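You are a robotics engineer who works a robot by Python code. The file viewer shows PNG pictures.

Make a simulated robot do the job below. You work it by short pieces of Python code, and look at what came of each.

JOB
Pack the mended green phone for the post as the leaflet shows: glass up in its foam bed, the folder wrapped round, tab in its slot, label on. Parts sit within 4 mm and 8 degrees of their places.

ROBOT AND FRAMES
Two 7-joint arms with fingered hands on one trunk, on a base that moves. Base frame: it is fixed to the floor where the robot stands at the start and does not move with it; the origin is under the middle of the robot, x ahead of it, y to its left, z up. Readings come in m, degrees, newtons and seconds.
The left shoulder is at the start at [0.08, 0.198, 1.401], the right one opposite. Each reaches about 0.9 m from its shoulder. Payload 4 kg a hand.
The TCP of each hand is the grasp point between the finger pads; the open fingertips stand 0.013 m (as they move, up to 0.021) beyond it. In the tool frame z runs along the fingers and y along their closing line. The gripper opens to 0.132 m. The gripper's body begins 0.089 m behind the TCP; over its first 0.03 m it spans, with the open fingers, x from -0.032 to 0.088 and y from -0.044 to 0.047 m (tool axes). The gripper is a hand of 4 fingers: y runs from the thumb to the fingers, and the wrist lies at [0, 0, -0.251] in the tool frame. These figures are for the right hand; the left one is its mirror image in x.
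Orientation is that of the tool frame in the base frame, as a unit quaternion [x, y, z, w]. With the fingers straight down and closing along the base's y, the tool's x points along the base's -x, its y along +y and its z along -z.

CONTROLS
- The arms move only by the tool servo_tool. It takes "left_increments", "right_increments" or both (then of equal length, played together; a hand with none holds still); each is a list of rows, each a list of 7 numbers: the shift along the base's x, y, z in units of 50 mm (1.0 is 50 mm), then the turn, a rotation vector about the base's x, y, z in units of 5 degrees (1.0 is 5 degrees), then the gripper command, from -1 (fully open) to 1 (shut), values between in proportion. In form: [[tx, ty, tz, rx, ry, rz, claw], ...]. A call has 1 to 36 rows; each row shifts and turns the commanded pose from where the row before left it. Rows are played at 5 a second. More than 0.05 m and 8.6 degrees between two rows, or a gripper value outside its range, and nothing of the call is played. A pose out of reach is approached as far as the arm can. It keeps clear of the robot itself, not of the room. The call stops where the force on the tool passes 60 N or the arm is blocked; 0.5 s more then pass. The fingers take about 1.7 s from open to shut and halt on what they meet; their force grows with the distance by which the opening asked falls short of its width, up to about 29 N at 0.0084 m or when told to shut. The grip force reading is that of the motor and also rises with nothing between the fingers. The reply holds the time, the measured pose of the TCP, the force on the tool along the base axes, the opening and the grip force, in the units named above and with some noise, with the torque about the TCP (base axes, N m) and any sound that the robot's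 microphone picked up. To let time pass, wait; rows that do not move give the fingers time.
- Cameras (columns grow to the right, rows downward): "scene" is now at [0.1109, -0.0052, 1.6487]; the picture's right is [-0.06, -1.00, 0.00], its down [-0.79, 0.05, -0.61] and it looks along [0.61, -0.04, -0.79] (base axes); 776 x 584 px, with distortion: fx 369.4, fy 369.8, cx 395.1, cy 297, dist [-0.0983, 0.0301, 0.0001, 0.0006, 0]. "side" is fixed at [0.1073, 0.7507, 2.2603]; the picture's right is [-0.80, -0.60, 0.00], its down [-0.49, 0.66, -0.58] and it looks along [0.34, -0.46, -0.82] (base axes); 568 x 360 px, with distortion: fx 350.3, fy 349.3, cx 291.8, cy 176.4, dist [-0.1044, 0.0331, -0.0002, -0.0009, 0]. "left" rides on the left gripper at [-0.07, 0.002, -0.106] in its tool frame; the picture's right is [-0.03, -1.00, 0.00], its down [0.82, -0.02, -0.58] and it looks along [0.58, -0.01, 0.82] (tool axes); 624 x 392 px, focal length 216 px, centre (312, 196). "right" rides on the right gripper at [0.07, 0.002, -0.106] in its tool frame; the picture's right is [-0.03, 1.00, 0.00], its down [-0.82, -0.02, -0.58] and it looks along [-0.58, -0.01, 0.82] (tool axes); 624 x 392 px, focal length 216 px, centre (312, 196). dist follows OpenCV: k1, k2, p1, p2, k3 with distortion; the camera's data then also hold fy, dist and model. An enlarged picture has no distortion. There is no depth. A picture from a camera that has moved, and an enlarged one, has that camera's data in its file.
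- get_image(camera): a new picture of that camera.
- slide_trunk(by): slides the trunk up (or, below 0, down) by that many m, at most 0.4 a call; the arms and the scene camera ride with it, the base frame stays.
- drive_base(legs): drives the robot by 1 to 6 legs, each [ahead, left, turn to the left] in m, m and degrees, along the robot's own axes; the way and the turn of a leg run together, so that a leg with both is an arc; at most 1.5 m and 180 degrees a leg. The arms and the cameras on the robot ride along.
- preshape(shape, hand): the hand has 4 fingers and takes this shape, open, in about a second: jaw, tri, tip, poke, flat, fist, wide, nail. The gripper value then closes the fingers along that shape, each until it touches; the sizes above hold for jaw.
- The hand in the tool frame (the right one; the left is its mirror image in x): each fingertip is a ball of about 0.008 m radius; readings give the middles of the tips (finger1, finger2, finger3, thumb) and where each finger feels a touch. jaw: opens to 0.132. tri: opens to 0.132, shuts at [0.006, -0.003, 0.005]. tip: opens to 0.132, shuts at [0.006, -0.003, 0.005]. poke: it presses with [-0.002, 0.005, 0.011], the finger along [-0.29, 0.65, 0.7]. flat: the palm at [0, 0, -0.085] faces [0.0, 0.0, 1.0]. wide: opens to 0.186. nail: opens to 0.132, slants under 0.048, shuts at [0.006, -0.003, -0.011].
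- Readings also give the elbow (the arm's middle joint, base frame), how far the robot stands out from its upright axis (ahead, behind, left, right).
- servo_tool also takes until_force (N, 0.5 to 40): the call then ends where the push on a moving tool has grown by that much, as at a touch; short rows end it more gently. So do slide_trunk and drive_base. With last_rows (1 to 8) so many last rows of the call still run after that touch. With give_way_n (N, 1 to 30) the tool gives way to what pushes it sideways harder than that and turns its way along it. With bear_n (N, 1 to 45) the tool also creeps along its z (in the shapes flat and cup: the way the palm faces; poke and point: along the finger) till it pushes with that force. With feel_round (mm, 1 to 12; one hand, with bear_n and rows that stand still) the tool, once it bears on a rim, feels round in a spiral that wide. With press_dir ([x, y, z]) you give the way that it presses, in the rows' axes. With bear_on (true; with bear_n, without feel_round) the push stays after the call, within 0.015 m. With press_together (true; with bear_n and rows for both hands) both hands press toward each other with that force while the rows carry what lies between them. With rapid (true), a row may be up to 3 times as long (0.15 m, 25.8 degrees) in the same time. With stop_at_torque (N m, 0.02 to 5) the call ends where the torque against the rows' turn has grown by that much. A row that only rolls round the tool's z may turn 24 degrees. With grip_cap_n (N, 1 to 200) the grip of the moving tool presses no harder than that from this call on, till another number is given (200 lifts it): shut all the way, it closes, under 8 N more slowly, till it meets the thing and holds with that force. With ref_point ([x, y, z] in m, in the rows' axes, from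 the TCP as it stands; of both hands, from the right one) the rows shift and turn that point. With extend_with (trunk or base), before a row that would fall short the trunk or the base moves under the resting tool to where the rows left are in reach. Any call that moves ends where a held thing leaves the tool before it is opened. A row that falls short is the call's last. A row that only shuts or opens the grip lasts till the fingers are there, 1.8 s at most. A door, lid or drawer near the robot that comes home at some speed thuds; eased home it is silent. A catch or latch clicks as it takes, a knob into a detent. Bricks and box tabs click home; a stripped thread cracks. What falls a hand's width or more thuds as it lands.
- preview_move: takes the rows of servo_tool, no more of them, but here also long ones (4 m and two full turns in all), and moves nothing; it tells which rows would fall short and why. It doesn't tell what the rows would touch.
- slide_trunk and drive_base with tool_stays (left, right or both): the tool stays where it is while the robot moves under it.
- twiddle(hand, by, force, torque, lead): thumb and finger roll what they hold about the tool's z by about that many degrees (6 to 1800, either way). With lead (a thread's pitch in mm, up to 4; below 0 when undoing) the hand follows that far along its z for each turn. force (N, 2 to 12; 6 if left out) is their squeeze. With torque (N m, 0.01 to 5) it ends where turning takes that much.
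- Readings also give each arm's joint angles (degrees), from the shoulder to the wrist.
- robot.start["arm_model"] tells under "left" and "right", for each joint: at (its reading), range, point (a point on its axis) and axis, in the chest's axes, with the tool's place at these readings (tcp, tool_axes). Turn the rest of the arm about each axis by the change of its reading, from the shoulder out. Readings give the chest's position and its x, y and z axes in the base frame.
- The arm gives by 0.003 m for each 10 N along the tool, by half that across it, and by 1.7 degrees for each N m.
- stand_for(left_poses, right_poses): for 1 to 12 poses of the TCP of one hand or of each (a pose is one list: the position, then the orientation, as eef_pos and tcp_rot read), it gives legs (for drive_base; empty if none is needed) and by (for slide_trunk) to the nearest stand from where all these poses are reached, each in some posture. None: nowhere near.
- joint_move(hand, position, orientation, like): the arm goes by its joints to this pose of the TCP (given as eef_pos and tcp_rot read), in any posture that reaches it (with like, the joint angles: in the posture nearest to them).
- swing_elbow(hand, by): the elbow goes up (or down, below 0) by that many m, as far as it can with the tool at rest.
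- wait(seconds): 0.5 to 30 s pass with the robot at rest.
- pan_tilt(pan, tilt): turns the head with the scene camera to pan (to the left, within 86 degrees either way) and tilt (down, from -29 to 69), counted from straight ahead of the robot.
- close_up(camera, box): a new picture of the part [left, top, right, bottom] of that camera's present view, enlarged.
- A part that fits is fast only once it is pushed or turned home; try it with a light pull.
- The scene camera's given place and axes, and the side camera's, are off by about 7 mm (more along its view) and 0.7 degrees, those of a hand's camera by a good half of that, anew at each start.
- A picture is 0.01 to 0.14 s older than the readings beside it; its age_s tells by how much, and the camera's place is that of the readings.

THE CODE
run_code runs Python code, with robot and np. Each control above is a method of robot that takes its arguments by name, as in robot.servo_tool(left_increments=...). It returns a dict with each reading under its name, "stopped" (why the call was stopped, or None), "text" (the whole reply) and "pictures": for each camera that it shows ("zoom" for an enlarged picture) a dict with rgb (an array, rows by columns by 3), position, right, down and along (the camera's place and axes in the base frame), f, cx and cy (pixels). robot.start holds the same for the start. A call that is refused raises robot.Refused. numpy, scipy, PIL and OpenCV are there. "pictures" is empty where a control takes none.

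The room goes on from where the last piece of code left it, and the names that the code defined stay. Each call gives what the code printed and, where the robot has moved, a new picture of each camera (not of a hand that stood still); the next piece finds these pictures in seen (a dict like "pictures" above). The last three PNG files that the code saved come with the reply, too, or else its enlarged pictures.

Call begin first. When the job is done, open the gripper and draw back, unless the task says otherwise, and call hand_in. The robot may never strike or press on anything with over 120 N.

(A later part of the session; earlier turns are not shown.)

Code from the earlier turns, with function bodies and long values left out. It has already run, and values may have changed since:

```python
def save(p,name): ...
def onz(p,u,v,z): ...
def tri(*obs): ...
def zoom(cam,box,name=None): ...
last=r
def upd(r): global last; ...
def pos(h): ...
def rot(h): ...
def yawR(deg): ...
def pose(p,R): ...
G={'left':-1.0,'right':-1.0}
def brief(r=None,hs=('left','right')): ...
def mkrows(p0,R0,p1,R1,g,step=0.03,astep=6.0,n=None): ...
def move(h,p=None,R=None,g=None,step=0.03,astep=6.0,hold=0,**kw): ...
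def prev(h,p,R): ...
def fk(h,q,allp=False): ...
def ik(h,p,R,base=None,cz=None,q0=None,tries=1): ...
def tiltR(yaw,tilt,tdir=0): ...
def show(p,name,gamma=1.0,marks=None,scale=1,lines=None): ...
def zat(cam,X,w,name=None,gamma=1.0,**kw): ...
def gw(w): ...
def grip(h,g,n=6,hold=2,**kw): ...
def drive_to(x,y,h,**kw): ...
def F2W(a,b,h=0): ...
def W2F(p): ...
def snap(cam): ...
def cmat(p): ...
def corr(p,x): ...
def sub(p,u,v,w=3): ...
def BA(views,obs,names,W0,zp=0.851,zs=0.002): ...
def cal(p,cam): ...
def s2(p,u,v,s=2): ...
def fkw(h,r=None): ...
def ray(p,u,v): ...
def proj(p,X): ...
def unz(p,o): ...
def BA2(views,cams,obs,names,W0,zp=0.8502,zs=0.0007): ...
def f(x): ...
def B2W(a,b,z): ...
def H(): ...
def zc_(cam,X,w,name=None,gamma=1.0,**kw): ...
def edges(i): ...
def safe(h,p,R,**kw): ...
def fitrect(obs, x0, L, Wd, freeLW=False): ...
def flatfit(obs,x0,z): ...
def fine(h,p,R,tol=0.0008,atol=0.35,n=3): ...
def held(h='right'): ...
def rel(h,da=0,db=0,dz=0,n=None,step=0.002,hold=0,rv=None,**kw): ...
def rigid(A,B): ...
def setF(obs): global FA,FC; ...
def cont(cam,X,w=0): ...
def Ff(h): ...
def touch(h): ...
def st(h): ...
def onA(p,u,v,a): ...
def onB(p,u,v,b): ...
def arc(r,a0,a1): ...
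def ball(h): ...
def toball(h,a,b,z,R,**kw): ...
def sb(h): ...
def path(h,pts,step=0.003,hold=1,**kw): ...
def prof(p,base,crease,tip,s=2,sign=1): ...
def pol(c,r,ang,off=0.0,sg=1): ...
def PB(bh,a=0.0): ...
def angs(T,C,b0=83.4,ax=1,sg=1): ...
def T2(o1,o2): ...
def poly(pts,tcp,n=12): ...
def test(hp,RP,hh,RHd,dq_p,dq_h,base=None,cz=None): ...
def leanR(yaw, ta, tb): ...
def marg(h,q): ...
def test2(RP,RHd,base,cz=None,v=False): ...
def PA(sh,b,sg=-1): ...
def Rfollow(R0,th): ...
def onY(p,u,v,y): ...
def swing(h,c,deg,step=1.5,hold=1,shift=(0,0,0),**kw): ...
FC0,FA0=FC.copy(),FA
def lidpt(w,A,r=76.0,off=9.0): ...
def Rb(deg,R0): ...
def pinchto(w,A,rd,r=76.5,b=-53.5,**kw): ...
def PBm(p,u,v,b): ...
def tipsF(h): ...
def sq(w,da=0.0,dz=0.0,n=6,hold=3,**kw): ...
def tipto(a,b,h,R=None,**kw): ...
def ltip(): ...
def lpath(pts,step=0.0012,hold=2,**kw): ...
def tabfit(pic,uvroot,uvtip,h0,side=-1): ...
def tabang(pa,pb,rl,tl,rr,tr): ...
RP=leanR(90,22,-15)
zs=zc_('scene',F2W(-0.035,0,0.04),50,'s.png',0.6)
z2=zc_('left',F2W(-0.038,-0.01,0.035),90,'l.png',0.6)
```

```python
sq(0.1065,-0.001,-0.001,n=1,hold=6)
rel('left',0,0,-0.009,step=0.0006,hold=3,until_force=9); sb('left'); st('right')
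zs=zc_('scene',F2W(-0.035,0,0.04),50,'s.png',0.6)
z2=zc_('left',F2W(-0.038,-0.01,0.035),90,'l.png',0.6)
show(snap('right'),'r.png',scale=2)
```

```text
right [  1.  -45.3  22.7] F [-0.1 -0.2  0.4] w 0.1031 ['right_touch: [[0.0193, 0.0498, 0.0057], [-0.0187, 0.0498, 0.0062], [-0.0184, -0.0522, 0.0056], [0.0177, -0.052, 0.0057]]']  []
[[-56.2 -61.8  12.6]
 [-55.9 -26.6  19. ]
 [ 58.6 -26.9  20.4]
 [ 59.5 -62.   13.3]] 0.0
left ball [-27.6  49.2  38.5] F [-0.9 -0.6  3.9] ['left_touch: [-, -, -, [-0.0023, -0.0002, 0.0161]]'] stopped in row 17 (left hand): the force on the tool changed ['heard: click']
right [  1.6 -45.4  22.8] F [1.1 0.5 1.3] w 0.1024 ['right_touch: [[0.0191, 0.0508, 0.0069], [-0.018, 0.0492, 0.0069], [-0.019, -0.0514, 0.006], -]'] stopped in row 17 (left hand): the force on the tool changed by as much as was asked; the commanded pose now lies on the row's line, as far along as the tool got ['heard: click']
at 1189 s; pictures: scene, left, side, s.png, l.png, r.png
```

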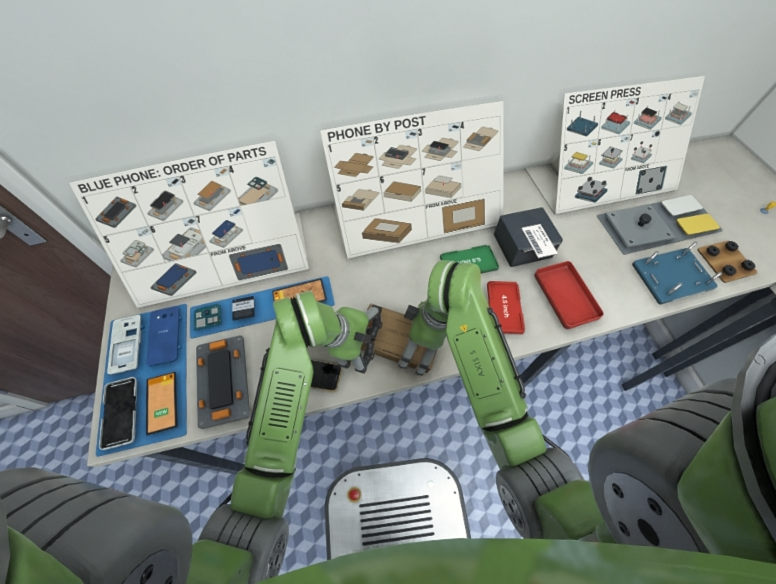

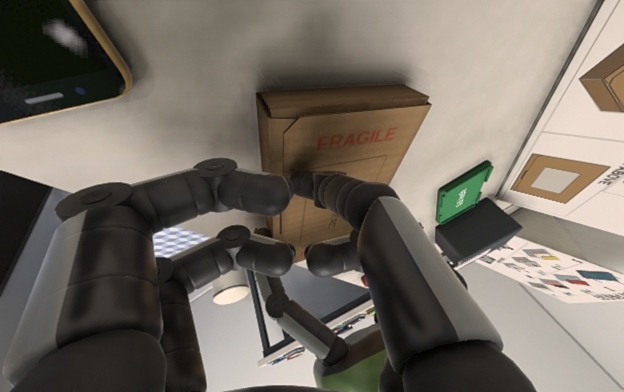

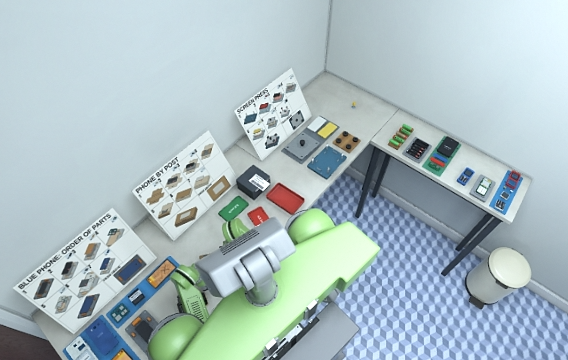

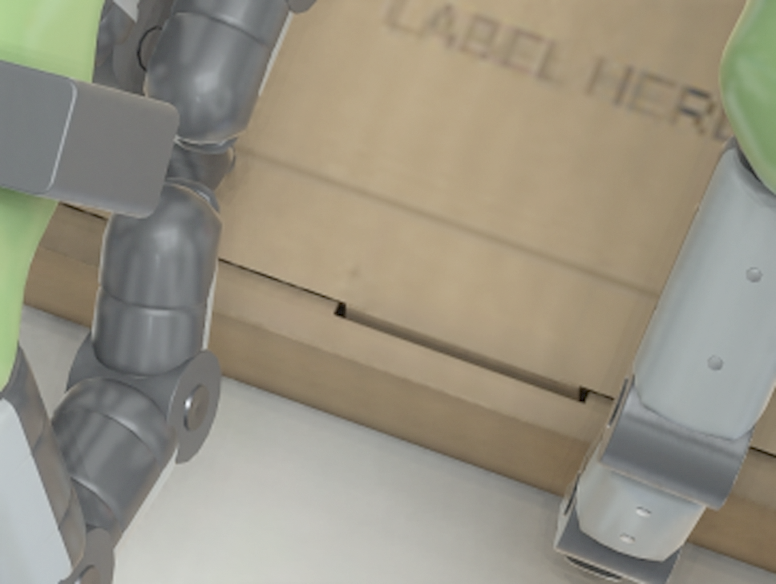

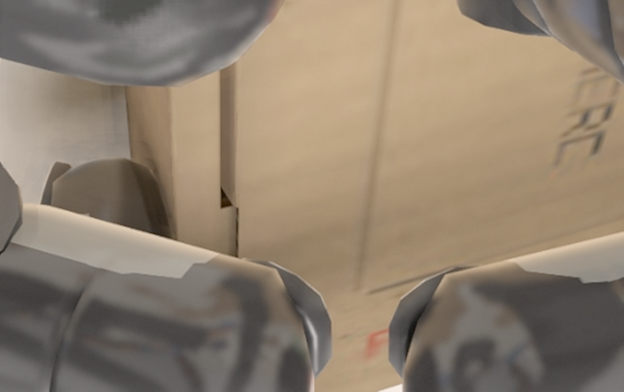

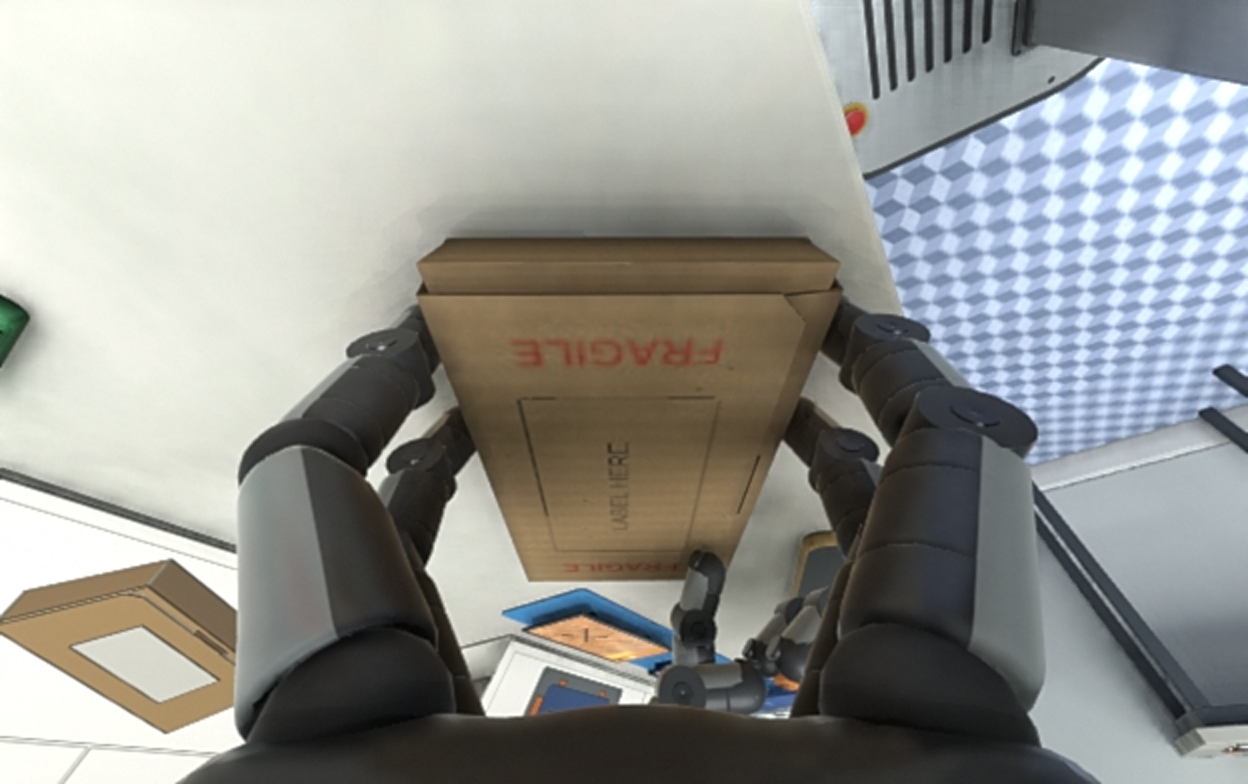

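```python
upd(robot.servo_tool(left_increments=[[0]*6+[G['left']]]*10,bear_n=10,press_dir=[0,0,-1])); sb('left')
rel('left',0,0,0.03,step=0.004,hold=1); sb('left')
toball('left',-0.03,0.09,0.13,RP,step=0.01,hold=1)
sq(0.135,0,0,n=4,hold=5)
upd(robot.wait(seconds=2)); print([l for l in last['text'].split('\n') if 'heard' in l])
zs=zc_('scene',F2W(-0.0,0,0.03),130,'s.png',0.7)
show(snap('right'),'r.png',scale=2); show(snap('left'),'l.png',scale=2)
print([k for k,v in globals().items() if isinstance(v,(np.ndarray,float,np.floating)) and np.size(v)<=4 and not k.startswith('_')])
```

```text
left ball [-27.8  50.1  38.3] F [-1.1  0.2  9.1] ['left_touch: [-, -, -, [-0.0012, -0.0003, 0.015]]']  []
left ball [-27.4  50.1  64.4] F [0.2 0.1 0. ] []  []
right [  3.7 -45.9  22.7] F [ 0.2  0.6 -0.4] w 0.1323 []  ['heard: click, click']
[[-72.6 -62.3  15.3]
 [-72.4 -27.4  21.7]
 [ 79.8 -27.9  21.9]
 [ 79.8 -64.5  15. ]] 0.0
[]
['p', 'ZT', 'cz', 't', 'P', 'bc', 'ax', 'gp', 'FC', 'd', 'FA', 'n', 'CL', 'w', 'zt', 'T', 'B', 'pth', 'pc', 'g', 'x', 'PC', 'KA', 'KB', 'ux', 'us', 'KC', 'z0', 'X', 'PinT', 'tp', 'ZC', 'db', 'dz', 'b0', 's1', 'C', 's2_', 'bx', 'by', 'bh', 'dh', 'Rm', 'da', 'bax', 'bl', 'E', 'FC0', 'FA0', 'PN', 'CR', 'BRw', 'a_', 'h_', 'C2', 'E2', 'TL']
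at 1205 s; pictures: scene, right, left, side, s.png, r.png, l.png
```

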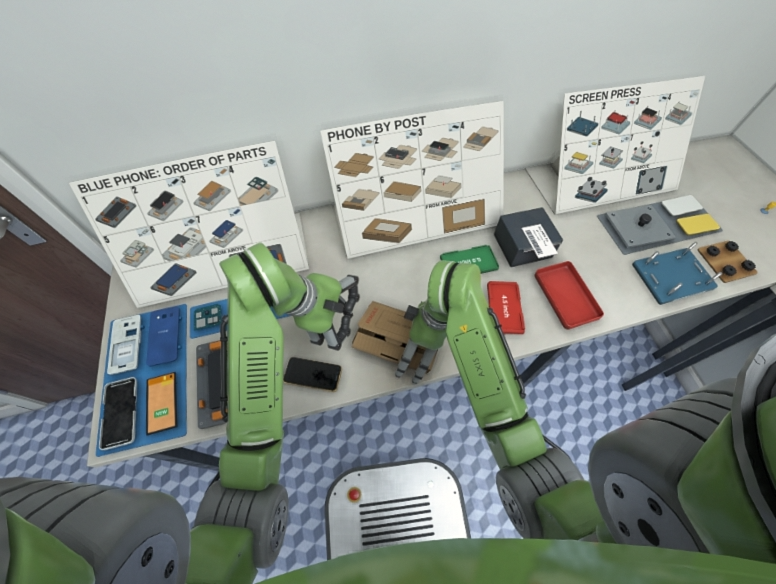

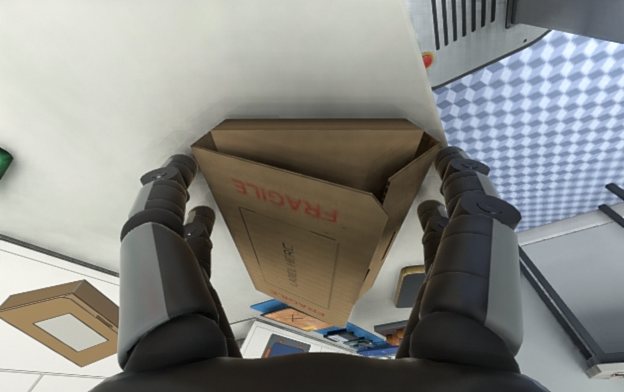

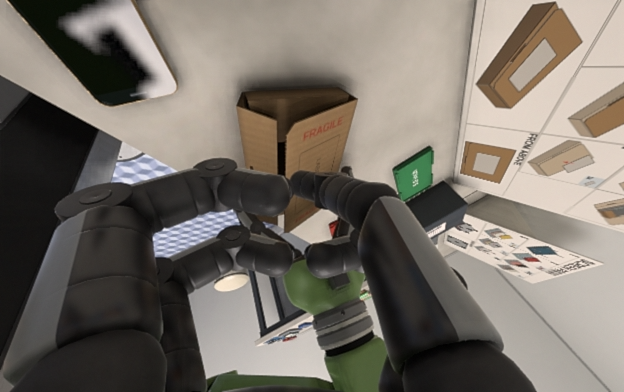

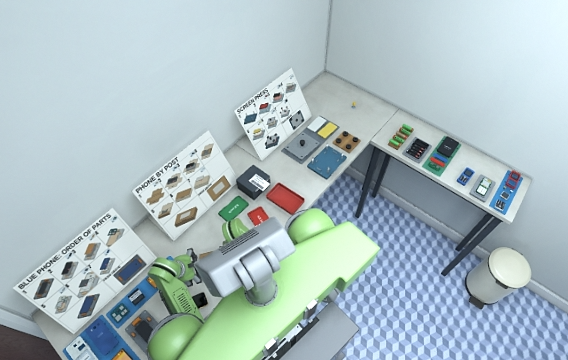

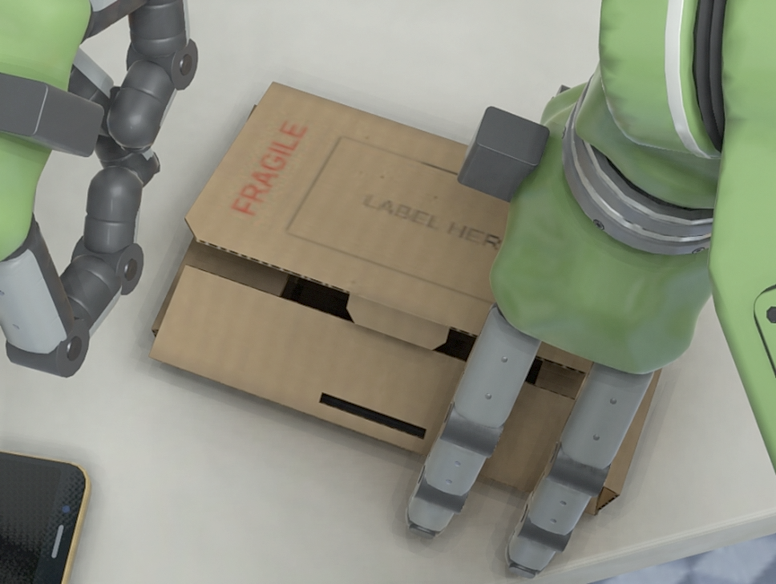

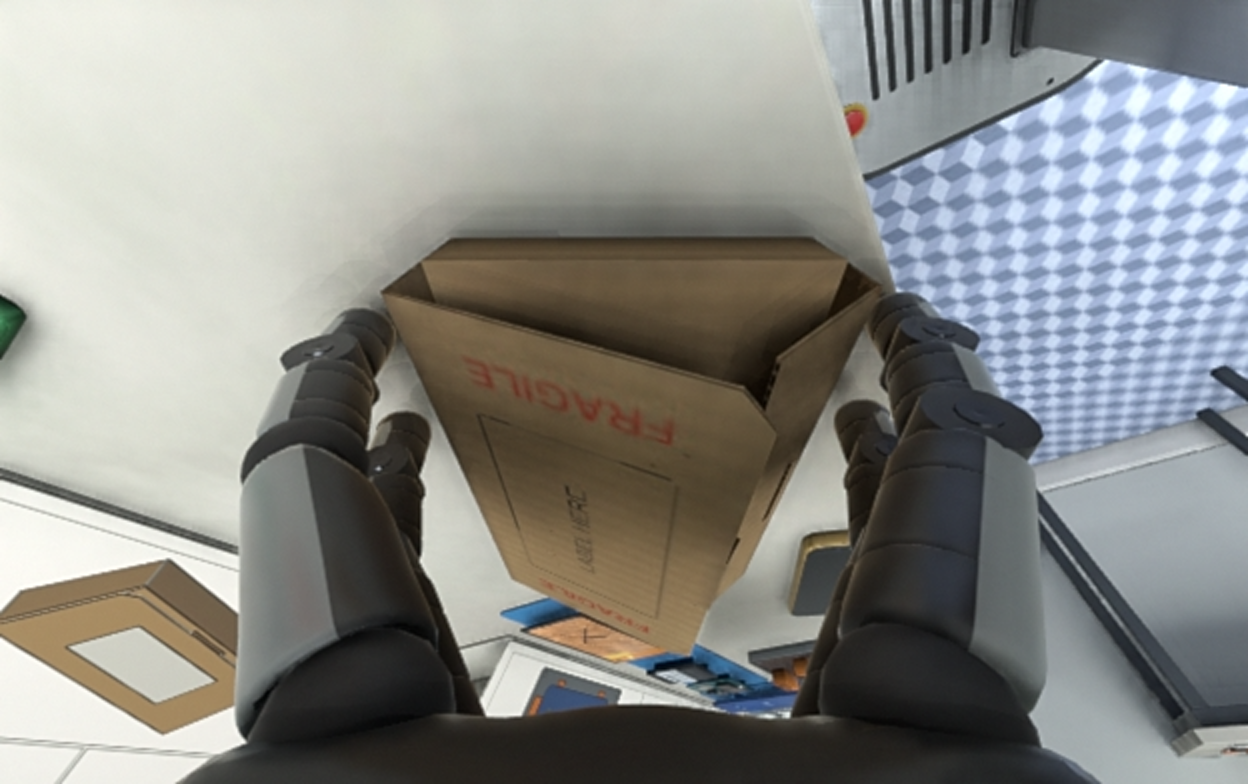

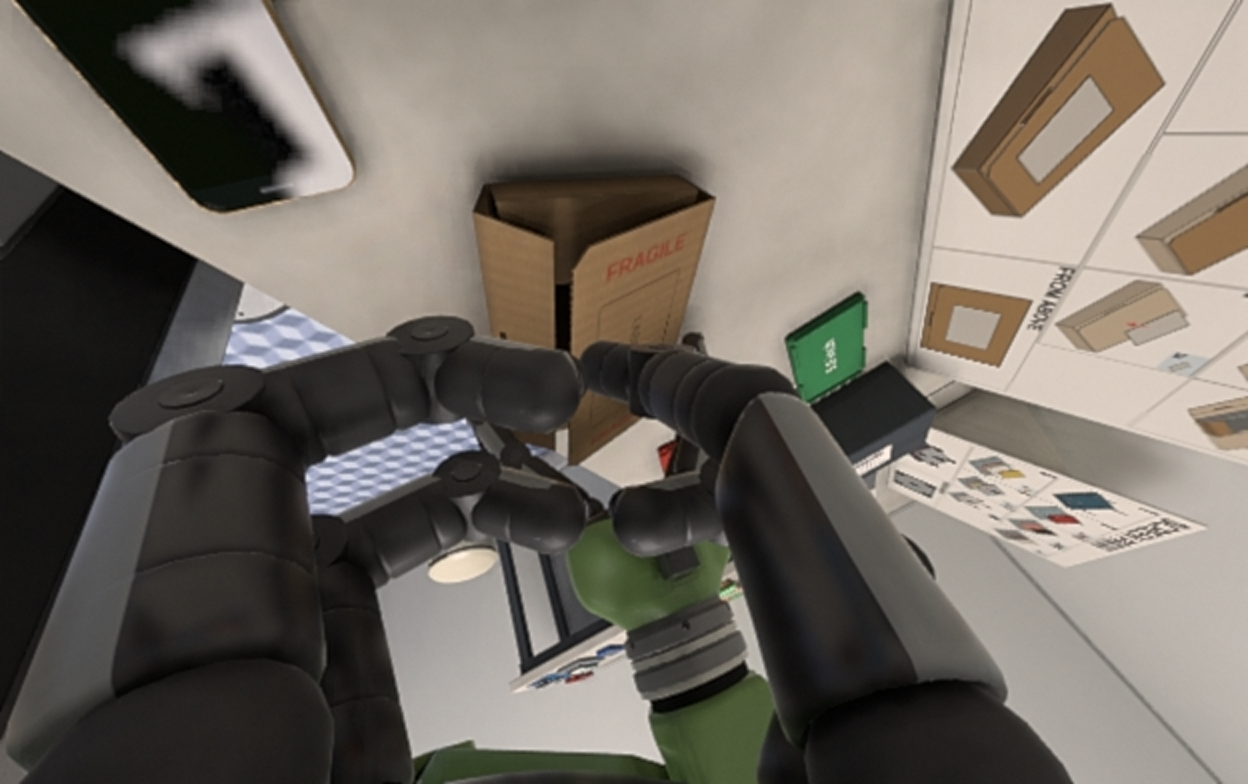

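```python
print(FC0,FA0)
toball('left',-0.045,0.06,0.15,RP,step=0.01,hold=2)
z2=zc_('left',F2W(-0.025,0.0,0.05),130,'l.png',0.6)
zs=zc_('scene',F2W(-0.03,0,0.05),60,'s.png',0.6)
zr=zc_('right',F2W(0.0,-0.083,0.03),330,'r.png',0.6)
```

```text
[0.6606 0.4888 0.851 ] -28.422719676706876
at 1207 s; pictures: scene, left, side, l.png, s.png, r.png
```

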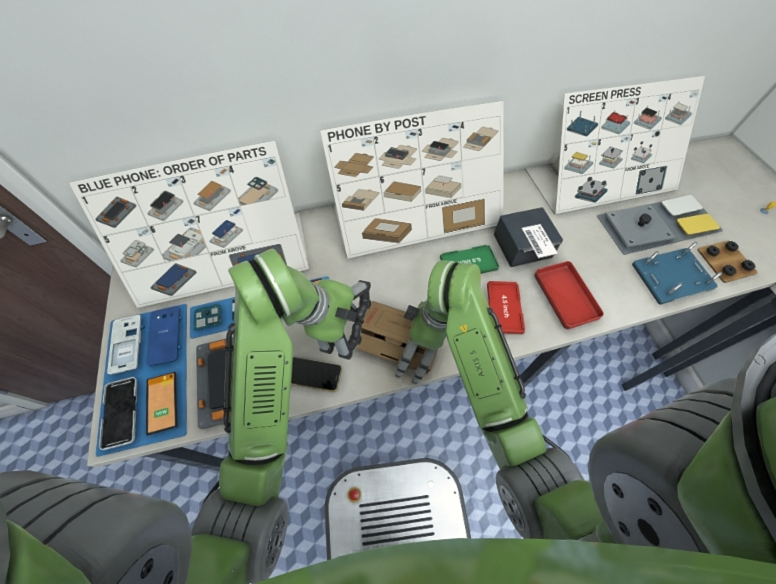

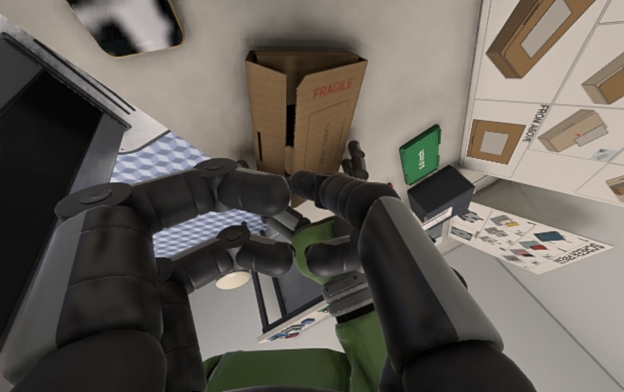

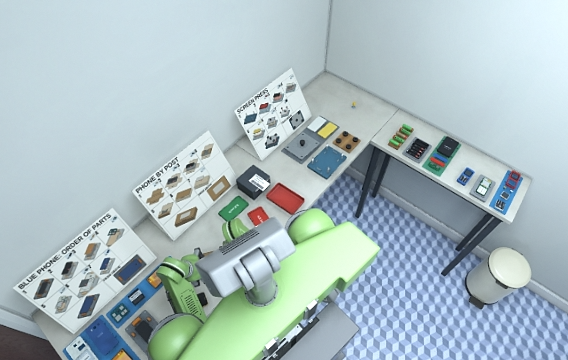

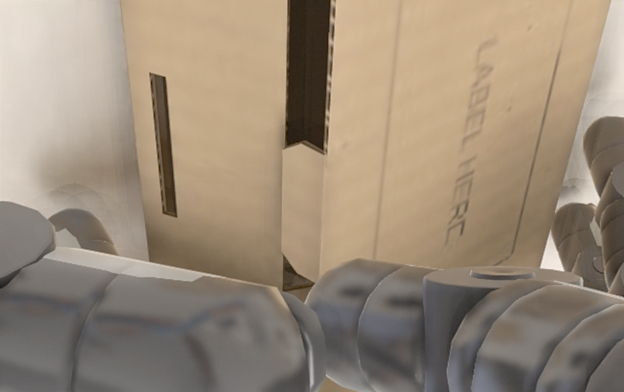

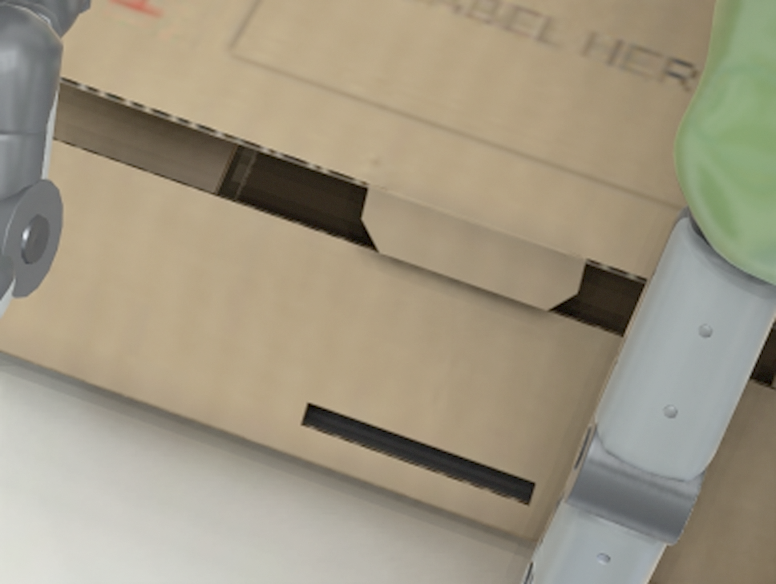

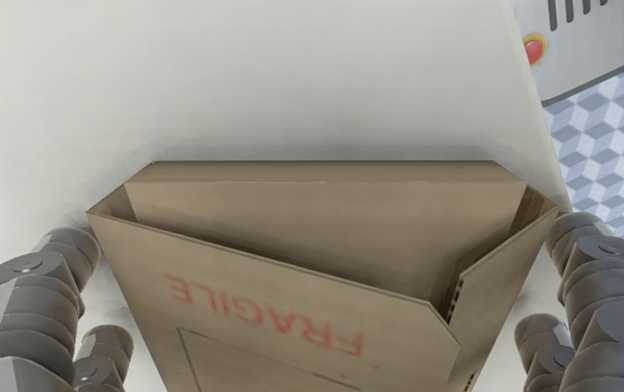

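```python
tabang(z2,zs,[(325,153),(368,187)],[(281,149),(378,252)],[(319,282),(585,259)],[(281,251),(550,310)])
bR=-0.0815
Bb=onB(zr,153,162,bR)*1000; Cb=onB(zr,87,212,bR)*1000; Bf=onB(zr,496,161,bR)*1000; Cf=onB(zr,559,206,bR)*1000; Tf=onB(zr,459,277,bR+0.004)*1000; Lc=onB(zr,429,302,bR)*1000
for n_,v in zip(['Bb','Cb','Bf','Cf','Tf','Lc'],[Bb,Cb,Bf,Cf,Tf,Lc]): print(n_,v.round(1))
an=lambda p,q: np.degrees(np.arctan2(q[2]-p[2],q[0]-p[0]))
print('back wall',an(Bb,Cb),'lid',an(Cb,Lc),'front wall',180-an(Bf,Cf),'flap',180-an(Cf,Tf))
```

```text
(array([-20.5,  18.6,  61.1]), [0.0007, 0.0007])
(array([-27.3,  14.8,  52.6]), [0.0005, 0.0005])
(array([-21.6, -17.5,  61.4]), [0.0006, 0.0006])
(array([-28. , -13.9,  52.5]), [0.0006, 0.0006])
abs 231 len 10.9
abs 234 len 11.0
Bb [ 51.  -81.5  -4.6]
Cb [ 60.5 -81.5  23.1]
Bf [-51.  -81.5   2.4]
Cf [-58.4 -81.5  27.4]
Tf [-29.6 -77.5  48.1]
Lc [-20.1 -81.5  59.6]
back wall 71.15187467638586 lid 155.64457182335173 front wall 73.42799737619792 flap 144.25541093731096
at 1207 s; pictures: none, as the robot has not moved
```

```python
sq(0.120,0.0,0.0,n=3,hold=5)
zs=zc_('scene',F2W(-0.035,0,0.04),50,'s0.png',0.6)
sq(0.1145,0.0,0.0,n=1,hold=6)
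sq(0.1105,0.0,0.0,n=1,hold=6)
z2=zc_('left',F2W(-0.035,0.0,0.04),90,'l.png',0.6)
zs=zc_('scene',F2W(-0.035,0,0.04),50,'s.png',0.6)
```

```text
right [  3.5 -45.8  22.9] F [-0.1 -1.3  0. ] w 0.1191 [] stopped in row 7 (right hand): the held thing left the tool; the commanded pose is now the measured one []
[[-64.  -62.2  15.7]
 [-64.5 -27.1  21.4]
 [ 73.4 -27.1  21.4]
 [ 72.6 -63.1  14.7]] 0.1
right [  3.8 -45.8  22.9] F [ 0.2  0.  -0.2] w 0.1139 []  []
[[-62.5 -62.6  14.4]
 [-61.1 -26.6  20.6]
 [ 69.6 -27.4  21.5]
 [ 70.1 -63.5  14.7]] 0.1
right [  3.6 -45.9  22.8] F [-0.4 -0.3 -1.3] w 0.1095 [] stopped in row 7 (right hand): the held thing left the tool; the commanded pose is now the measured one []
[[-61.  -62.6  14.7]
 [-58.8 -26.7  21.7]
 [ 68.7 -27.   21.3]
 [ 66.7 -62.8  15.2]] 0.0
at 1213 s; pictures: scene, right, side, s0.png, l.png, s.png
```

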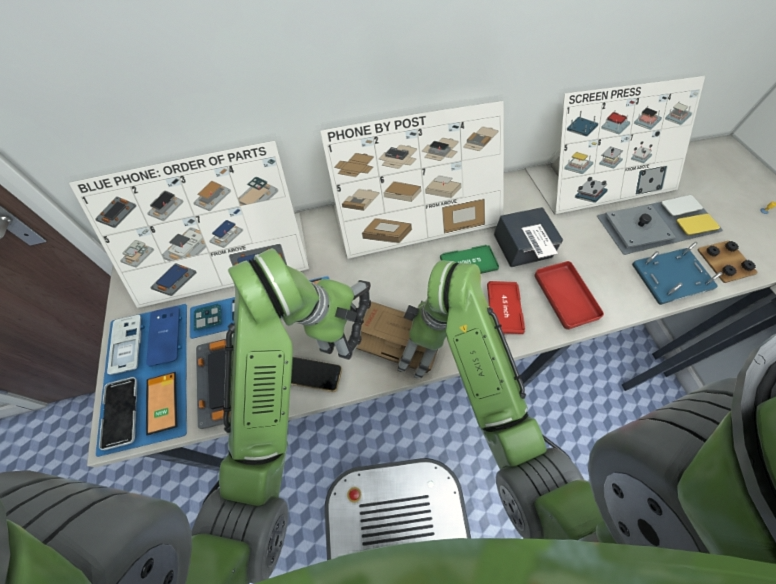

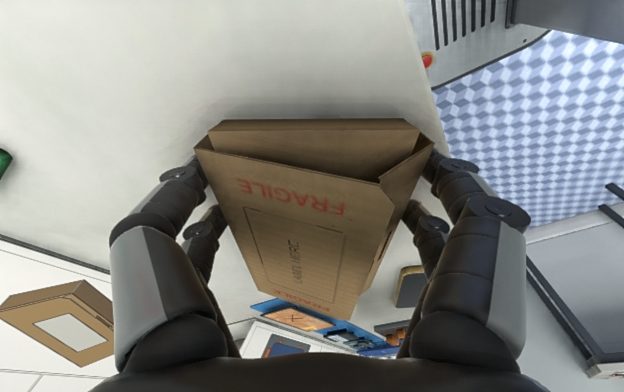

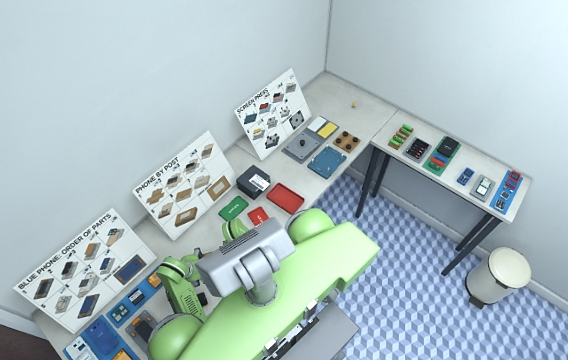

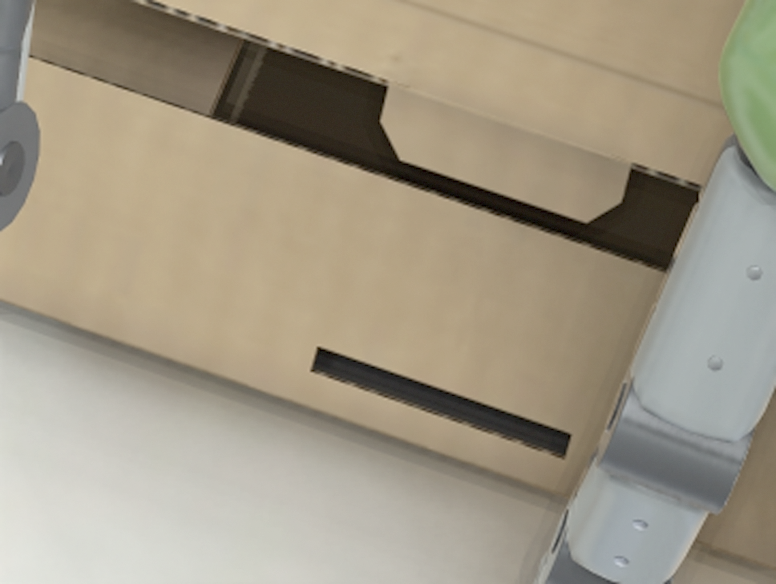

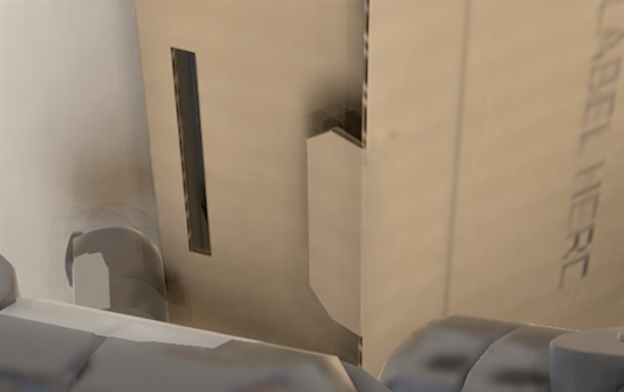

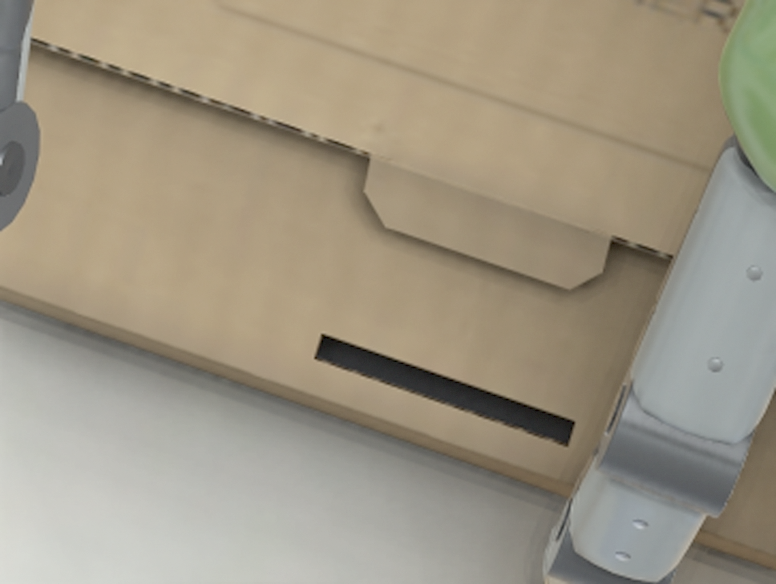

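```python
sq(0.1065,0.0,0.0,n=1,hold=6)
z2=zc_('left',F2W(-0.035,0.0,0.04),90,'l.png',0.6)
zs=zc_('scene',F2W(-0.035,0,0.04),50,'s.png',0.6)
```

```text
right [  3.7 -45.8  22.5] F [ 0.9 -0.4  0.6] w 0.1034 ['right_touch: [[0.0176, 0.0526, 0.0054], [-0.0184, 0.0522, 0.0045], [-0.0192, -0.0526, 0.0048], [0.0178, -0.0521, 0.0026]]']  []
[[-57.3 -61.7  13.2]
 [-55.1 -27.   19.8]
 [ 63.3 -27.4  20.3]
 [ 62.8 -63.4  14.1]] 0.7
at 1215 s; pictures: scene, right, side, l.png, s.png
```

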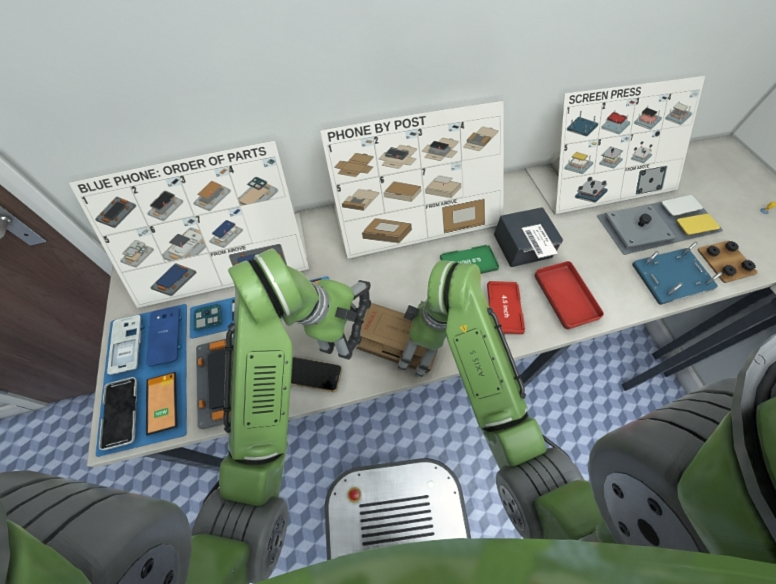

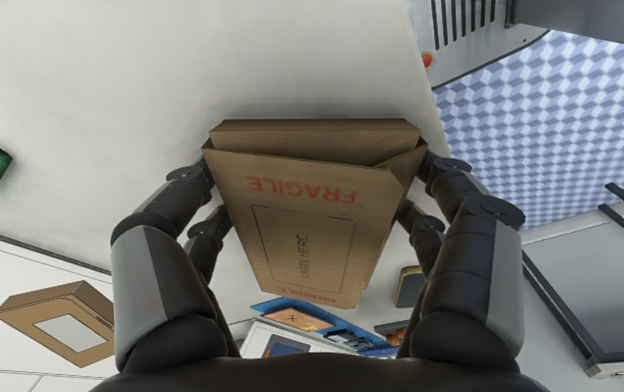

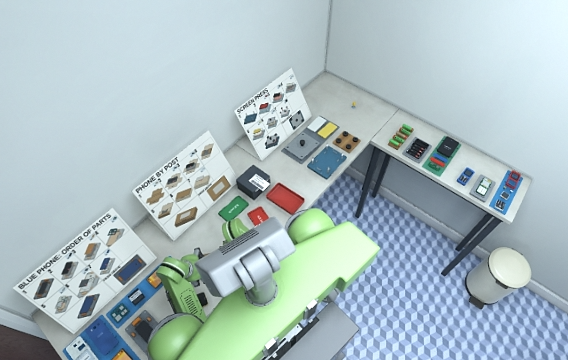

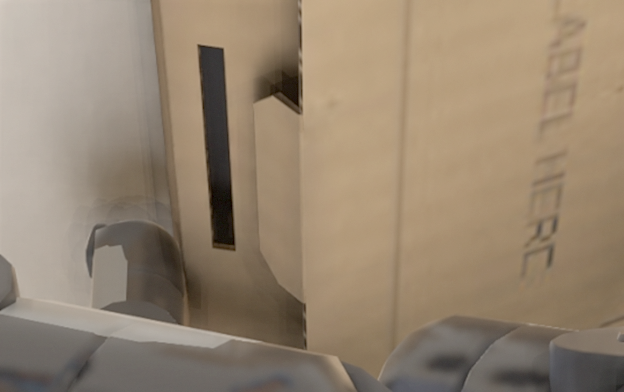

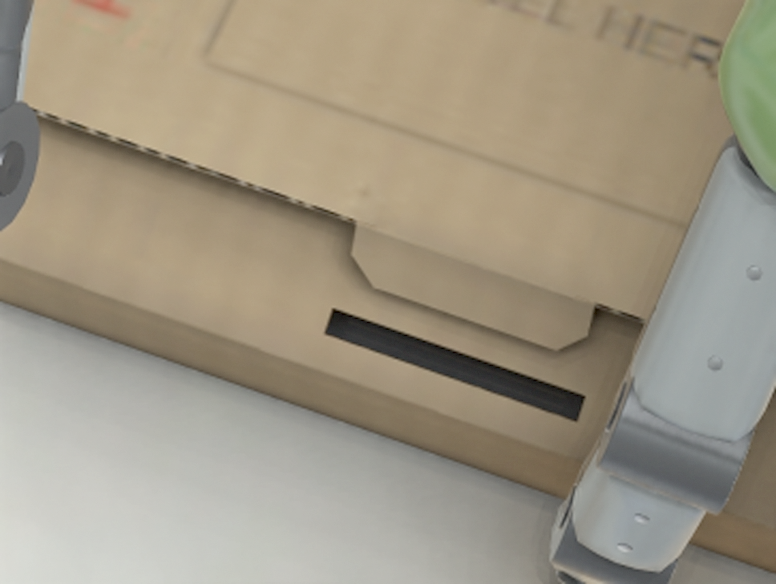

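```python
print('root L',T2((z2,301,113),(zs,356,221)))
print('tip L',T2((z2,253,103),(zs,375,288)),'tip R',T2((z2,259,249),(zs,558,351)))
print('slot front L',T2((z2,197,45),(zs,324,334)),'rear L',T2((z2,224,47),(zs,332,309)))
print('slot front R',T2((z2,212,248),(zs,578,422)),'rear R',T2((z2,236,250),(zs,585,396)))
sq(0.1032,0.0,0.0,n=1,hold=7)
z2=zc_('left',F2W(-0.035,0.0,0.04),90,'l.png',0.6)
zs=zc_('scene',F2W(-0.035,0,0.04),50,'s.png',0.6)
```

```text
root L (array([-31.8,  18.7,  46.1]), [0.0006, 0.0006])
tip L (array([-36.6,  14.4,  35.7]), [0.0006, 0.0006]) tip R (array([-37.6, -13.6,  36. ]), [0.0006, 0.0006])
slot front L (array([-42.7,  20.3,  27.5]), [0.0006, 0.0006]) rear L (array([-39.1,  20.2,  28.9]), [0.0007, 0.0007])
slot front R (array([-43.9, -18.8,  27.6]), [0.0006, 0.0006]) rear R (array([-40.3, -18.7,  29.2]), [0.0007, 0.0007])
right [  3.8 -45.8  22.5] F [-0.2 -0.2 -0.9] w 0.1035 ['right_touch: [[0.0178, 0.0522, 0.005], [-0.0179, 0.0517, 0.0054], [-0.0186, -0.0527, 0.0039], [0.0176, -0.0515, 0.0004]]']  []
[[-57.2 -61.6  13.1]
 [-55.5 -27.   20.4]
 [ 65.3 -27.3  20.8]
 [ 62.9 -63.3  14.1]] 0.1
at 1217 s; pictures: scene, side, l.png, s.png
```

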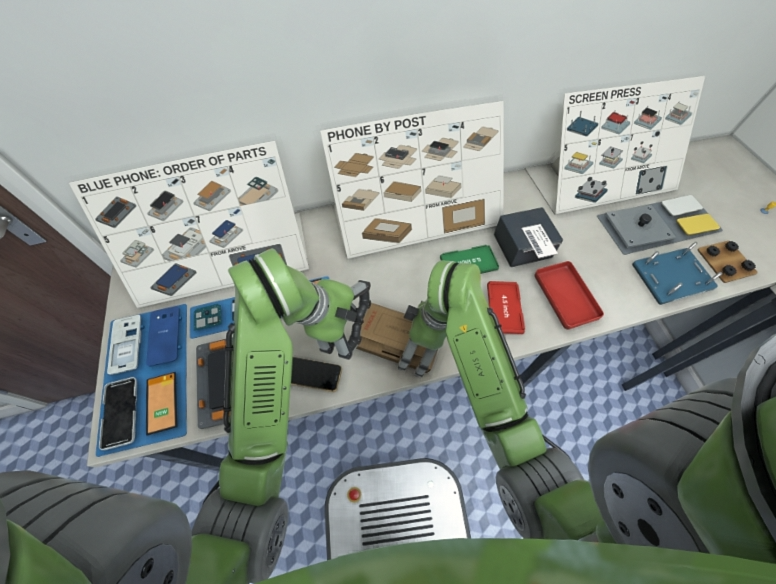

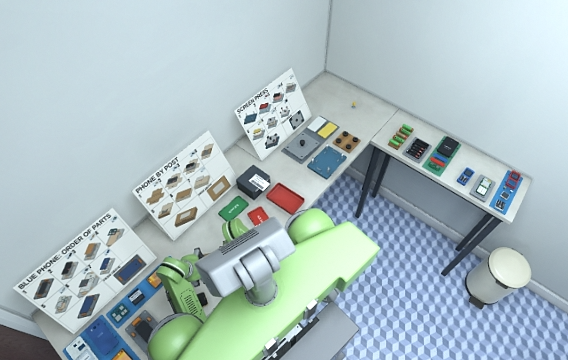

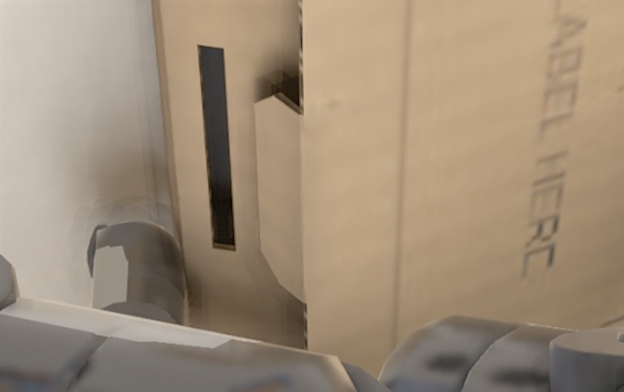

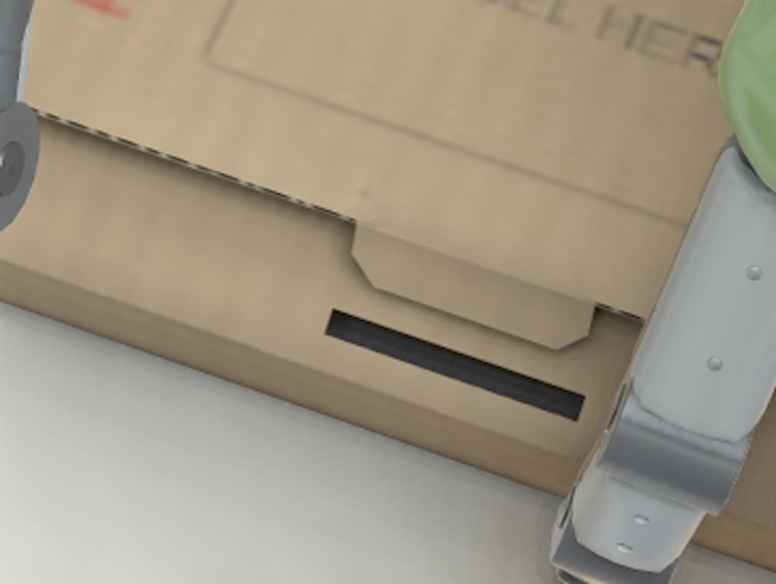

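```python
sq(0.100,0.0,0.0,n=1,hold=7)
z2=zc_('left',F2W(-0.035,0.0,0.04),90,'l.png',0.6)
zs=zc_('scene',F2W(-0.035,0,0.04),50,'s.png',0.6)
```

```text
right [  3.6 -45.8  22.5] F [ 0.8 -0.1  0.1] w 0.0973 ['right_touch: [[0.0192, 0.0515, 0.0057], [-0.0177, 0.0495, 0.0054], [-0.0193, -0.0503, 0.0053], [0.0185, -0.05, 0.0061]]']  []
[[-53.3 -62.7  14.5]
 [-52.  -27.   21. ]
 [ 60.5 -27.8  20.7]
 [ 59.6 -62.3  15.4]] 1.8
at 1219 s; pictures: scene, right, side, l.png, s.png
```

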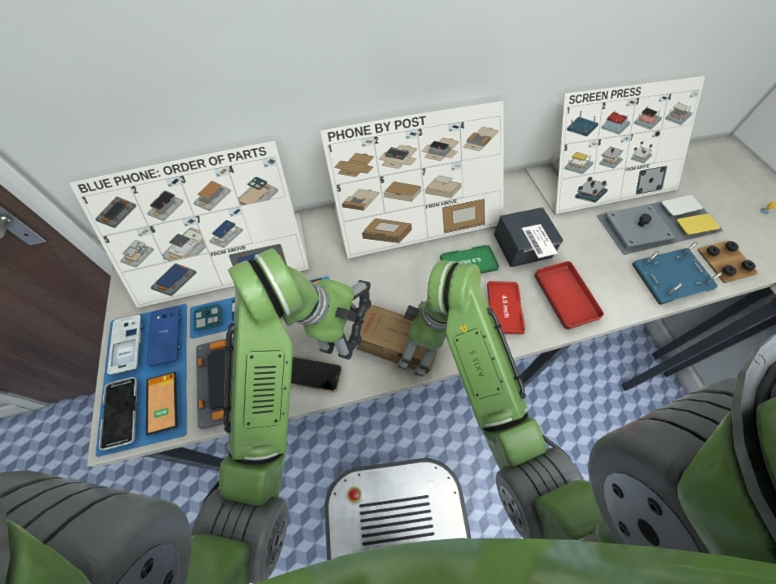

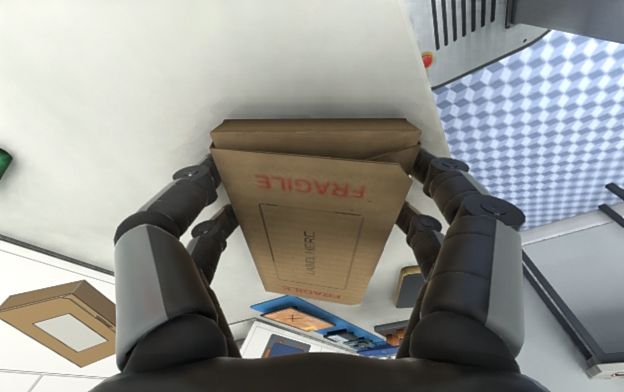

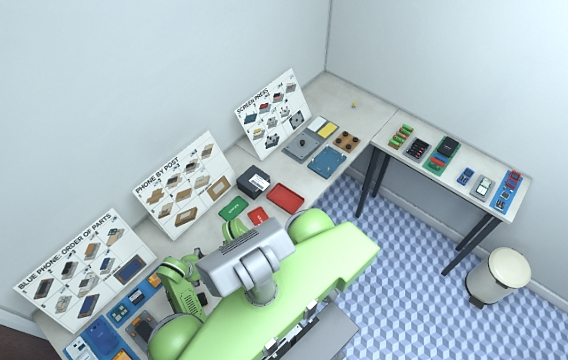

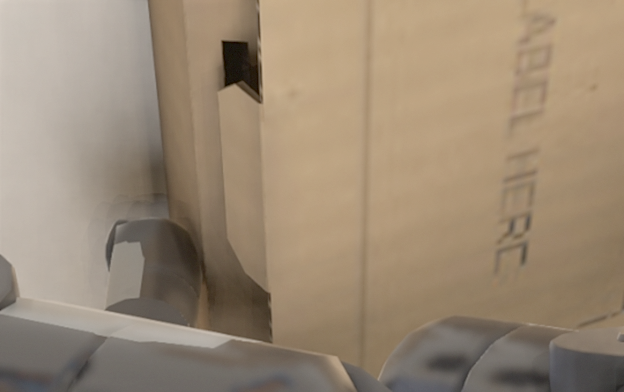

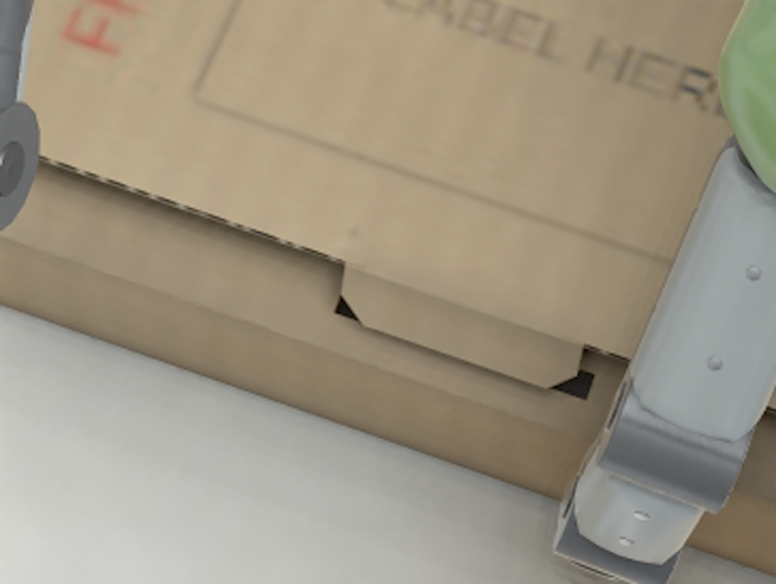

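```python
sq(0.090,0.0,0.0,n=1,hold=8,grip_cap_n=10)
upd(robot.wait(seconds=8)); print(tipsF('right'),last['right_grip_force'],last['right_grip_width'])
zs=zc_('scene',F2W(-0.035,0,0.04),50,'s0.png',0.6)
zr=zc_('right',F2W(0.0,-0.083,0.03),330,'r.png',0.6)
sq(0.106,0.0,0.0,n=1,hold=7)
zs=zc_('scene',F2W(-0.035,0,0.04),50,'s.png',0.6)
z2=zc_('left',F2W(-0.035,0.0,0.04),90)
```

```text
right [  3.5 -45.8  22.9] F [-0.8  0.6  0.3] w 0.0962 ['right_touch: [[0.0186, 0.0518, 0.0058], [-0.0182, 0.0494, 0.0052], [-0.0189, -0.0487, 0.0064], [0.0181, -0.0496, 0.0063]]']  []
[[-52.2 -62.6  13.5]
 [-51.9 -27.1  19.7]
 [ 59.8 -26.9  20.6]
 [ 58.  -62.9  14.2]] 9.8
[[-52.1 -62.6  13.5]
 [-51.8 -27.1  19.7]
 [ 59.9 -26.9  20.6]
 [ 58.1 -62.9  14.2]] 10.1 0.0962
right [  3.7 -45.8  22.9] F [ 0.4  0.3 -0.3] w 0.1069 ['right_touch: [[0.0185, 0.053, 0.004], [-0.0184, 0.0526, 0.0044], [-0.0192, -0.0541, 0.003], -]']  []
[[-56.3 -62.2  13.3]
 [-56.4 -27.   19.9]
 [ 65.2 -27.3  20. ]
 [ 64.8 -63.   14.5]] 0.0
at 1232 s; pictures: scene, right, side, s0.png, r.png, s.png
```

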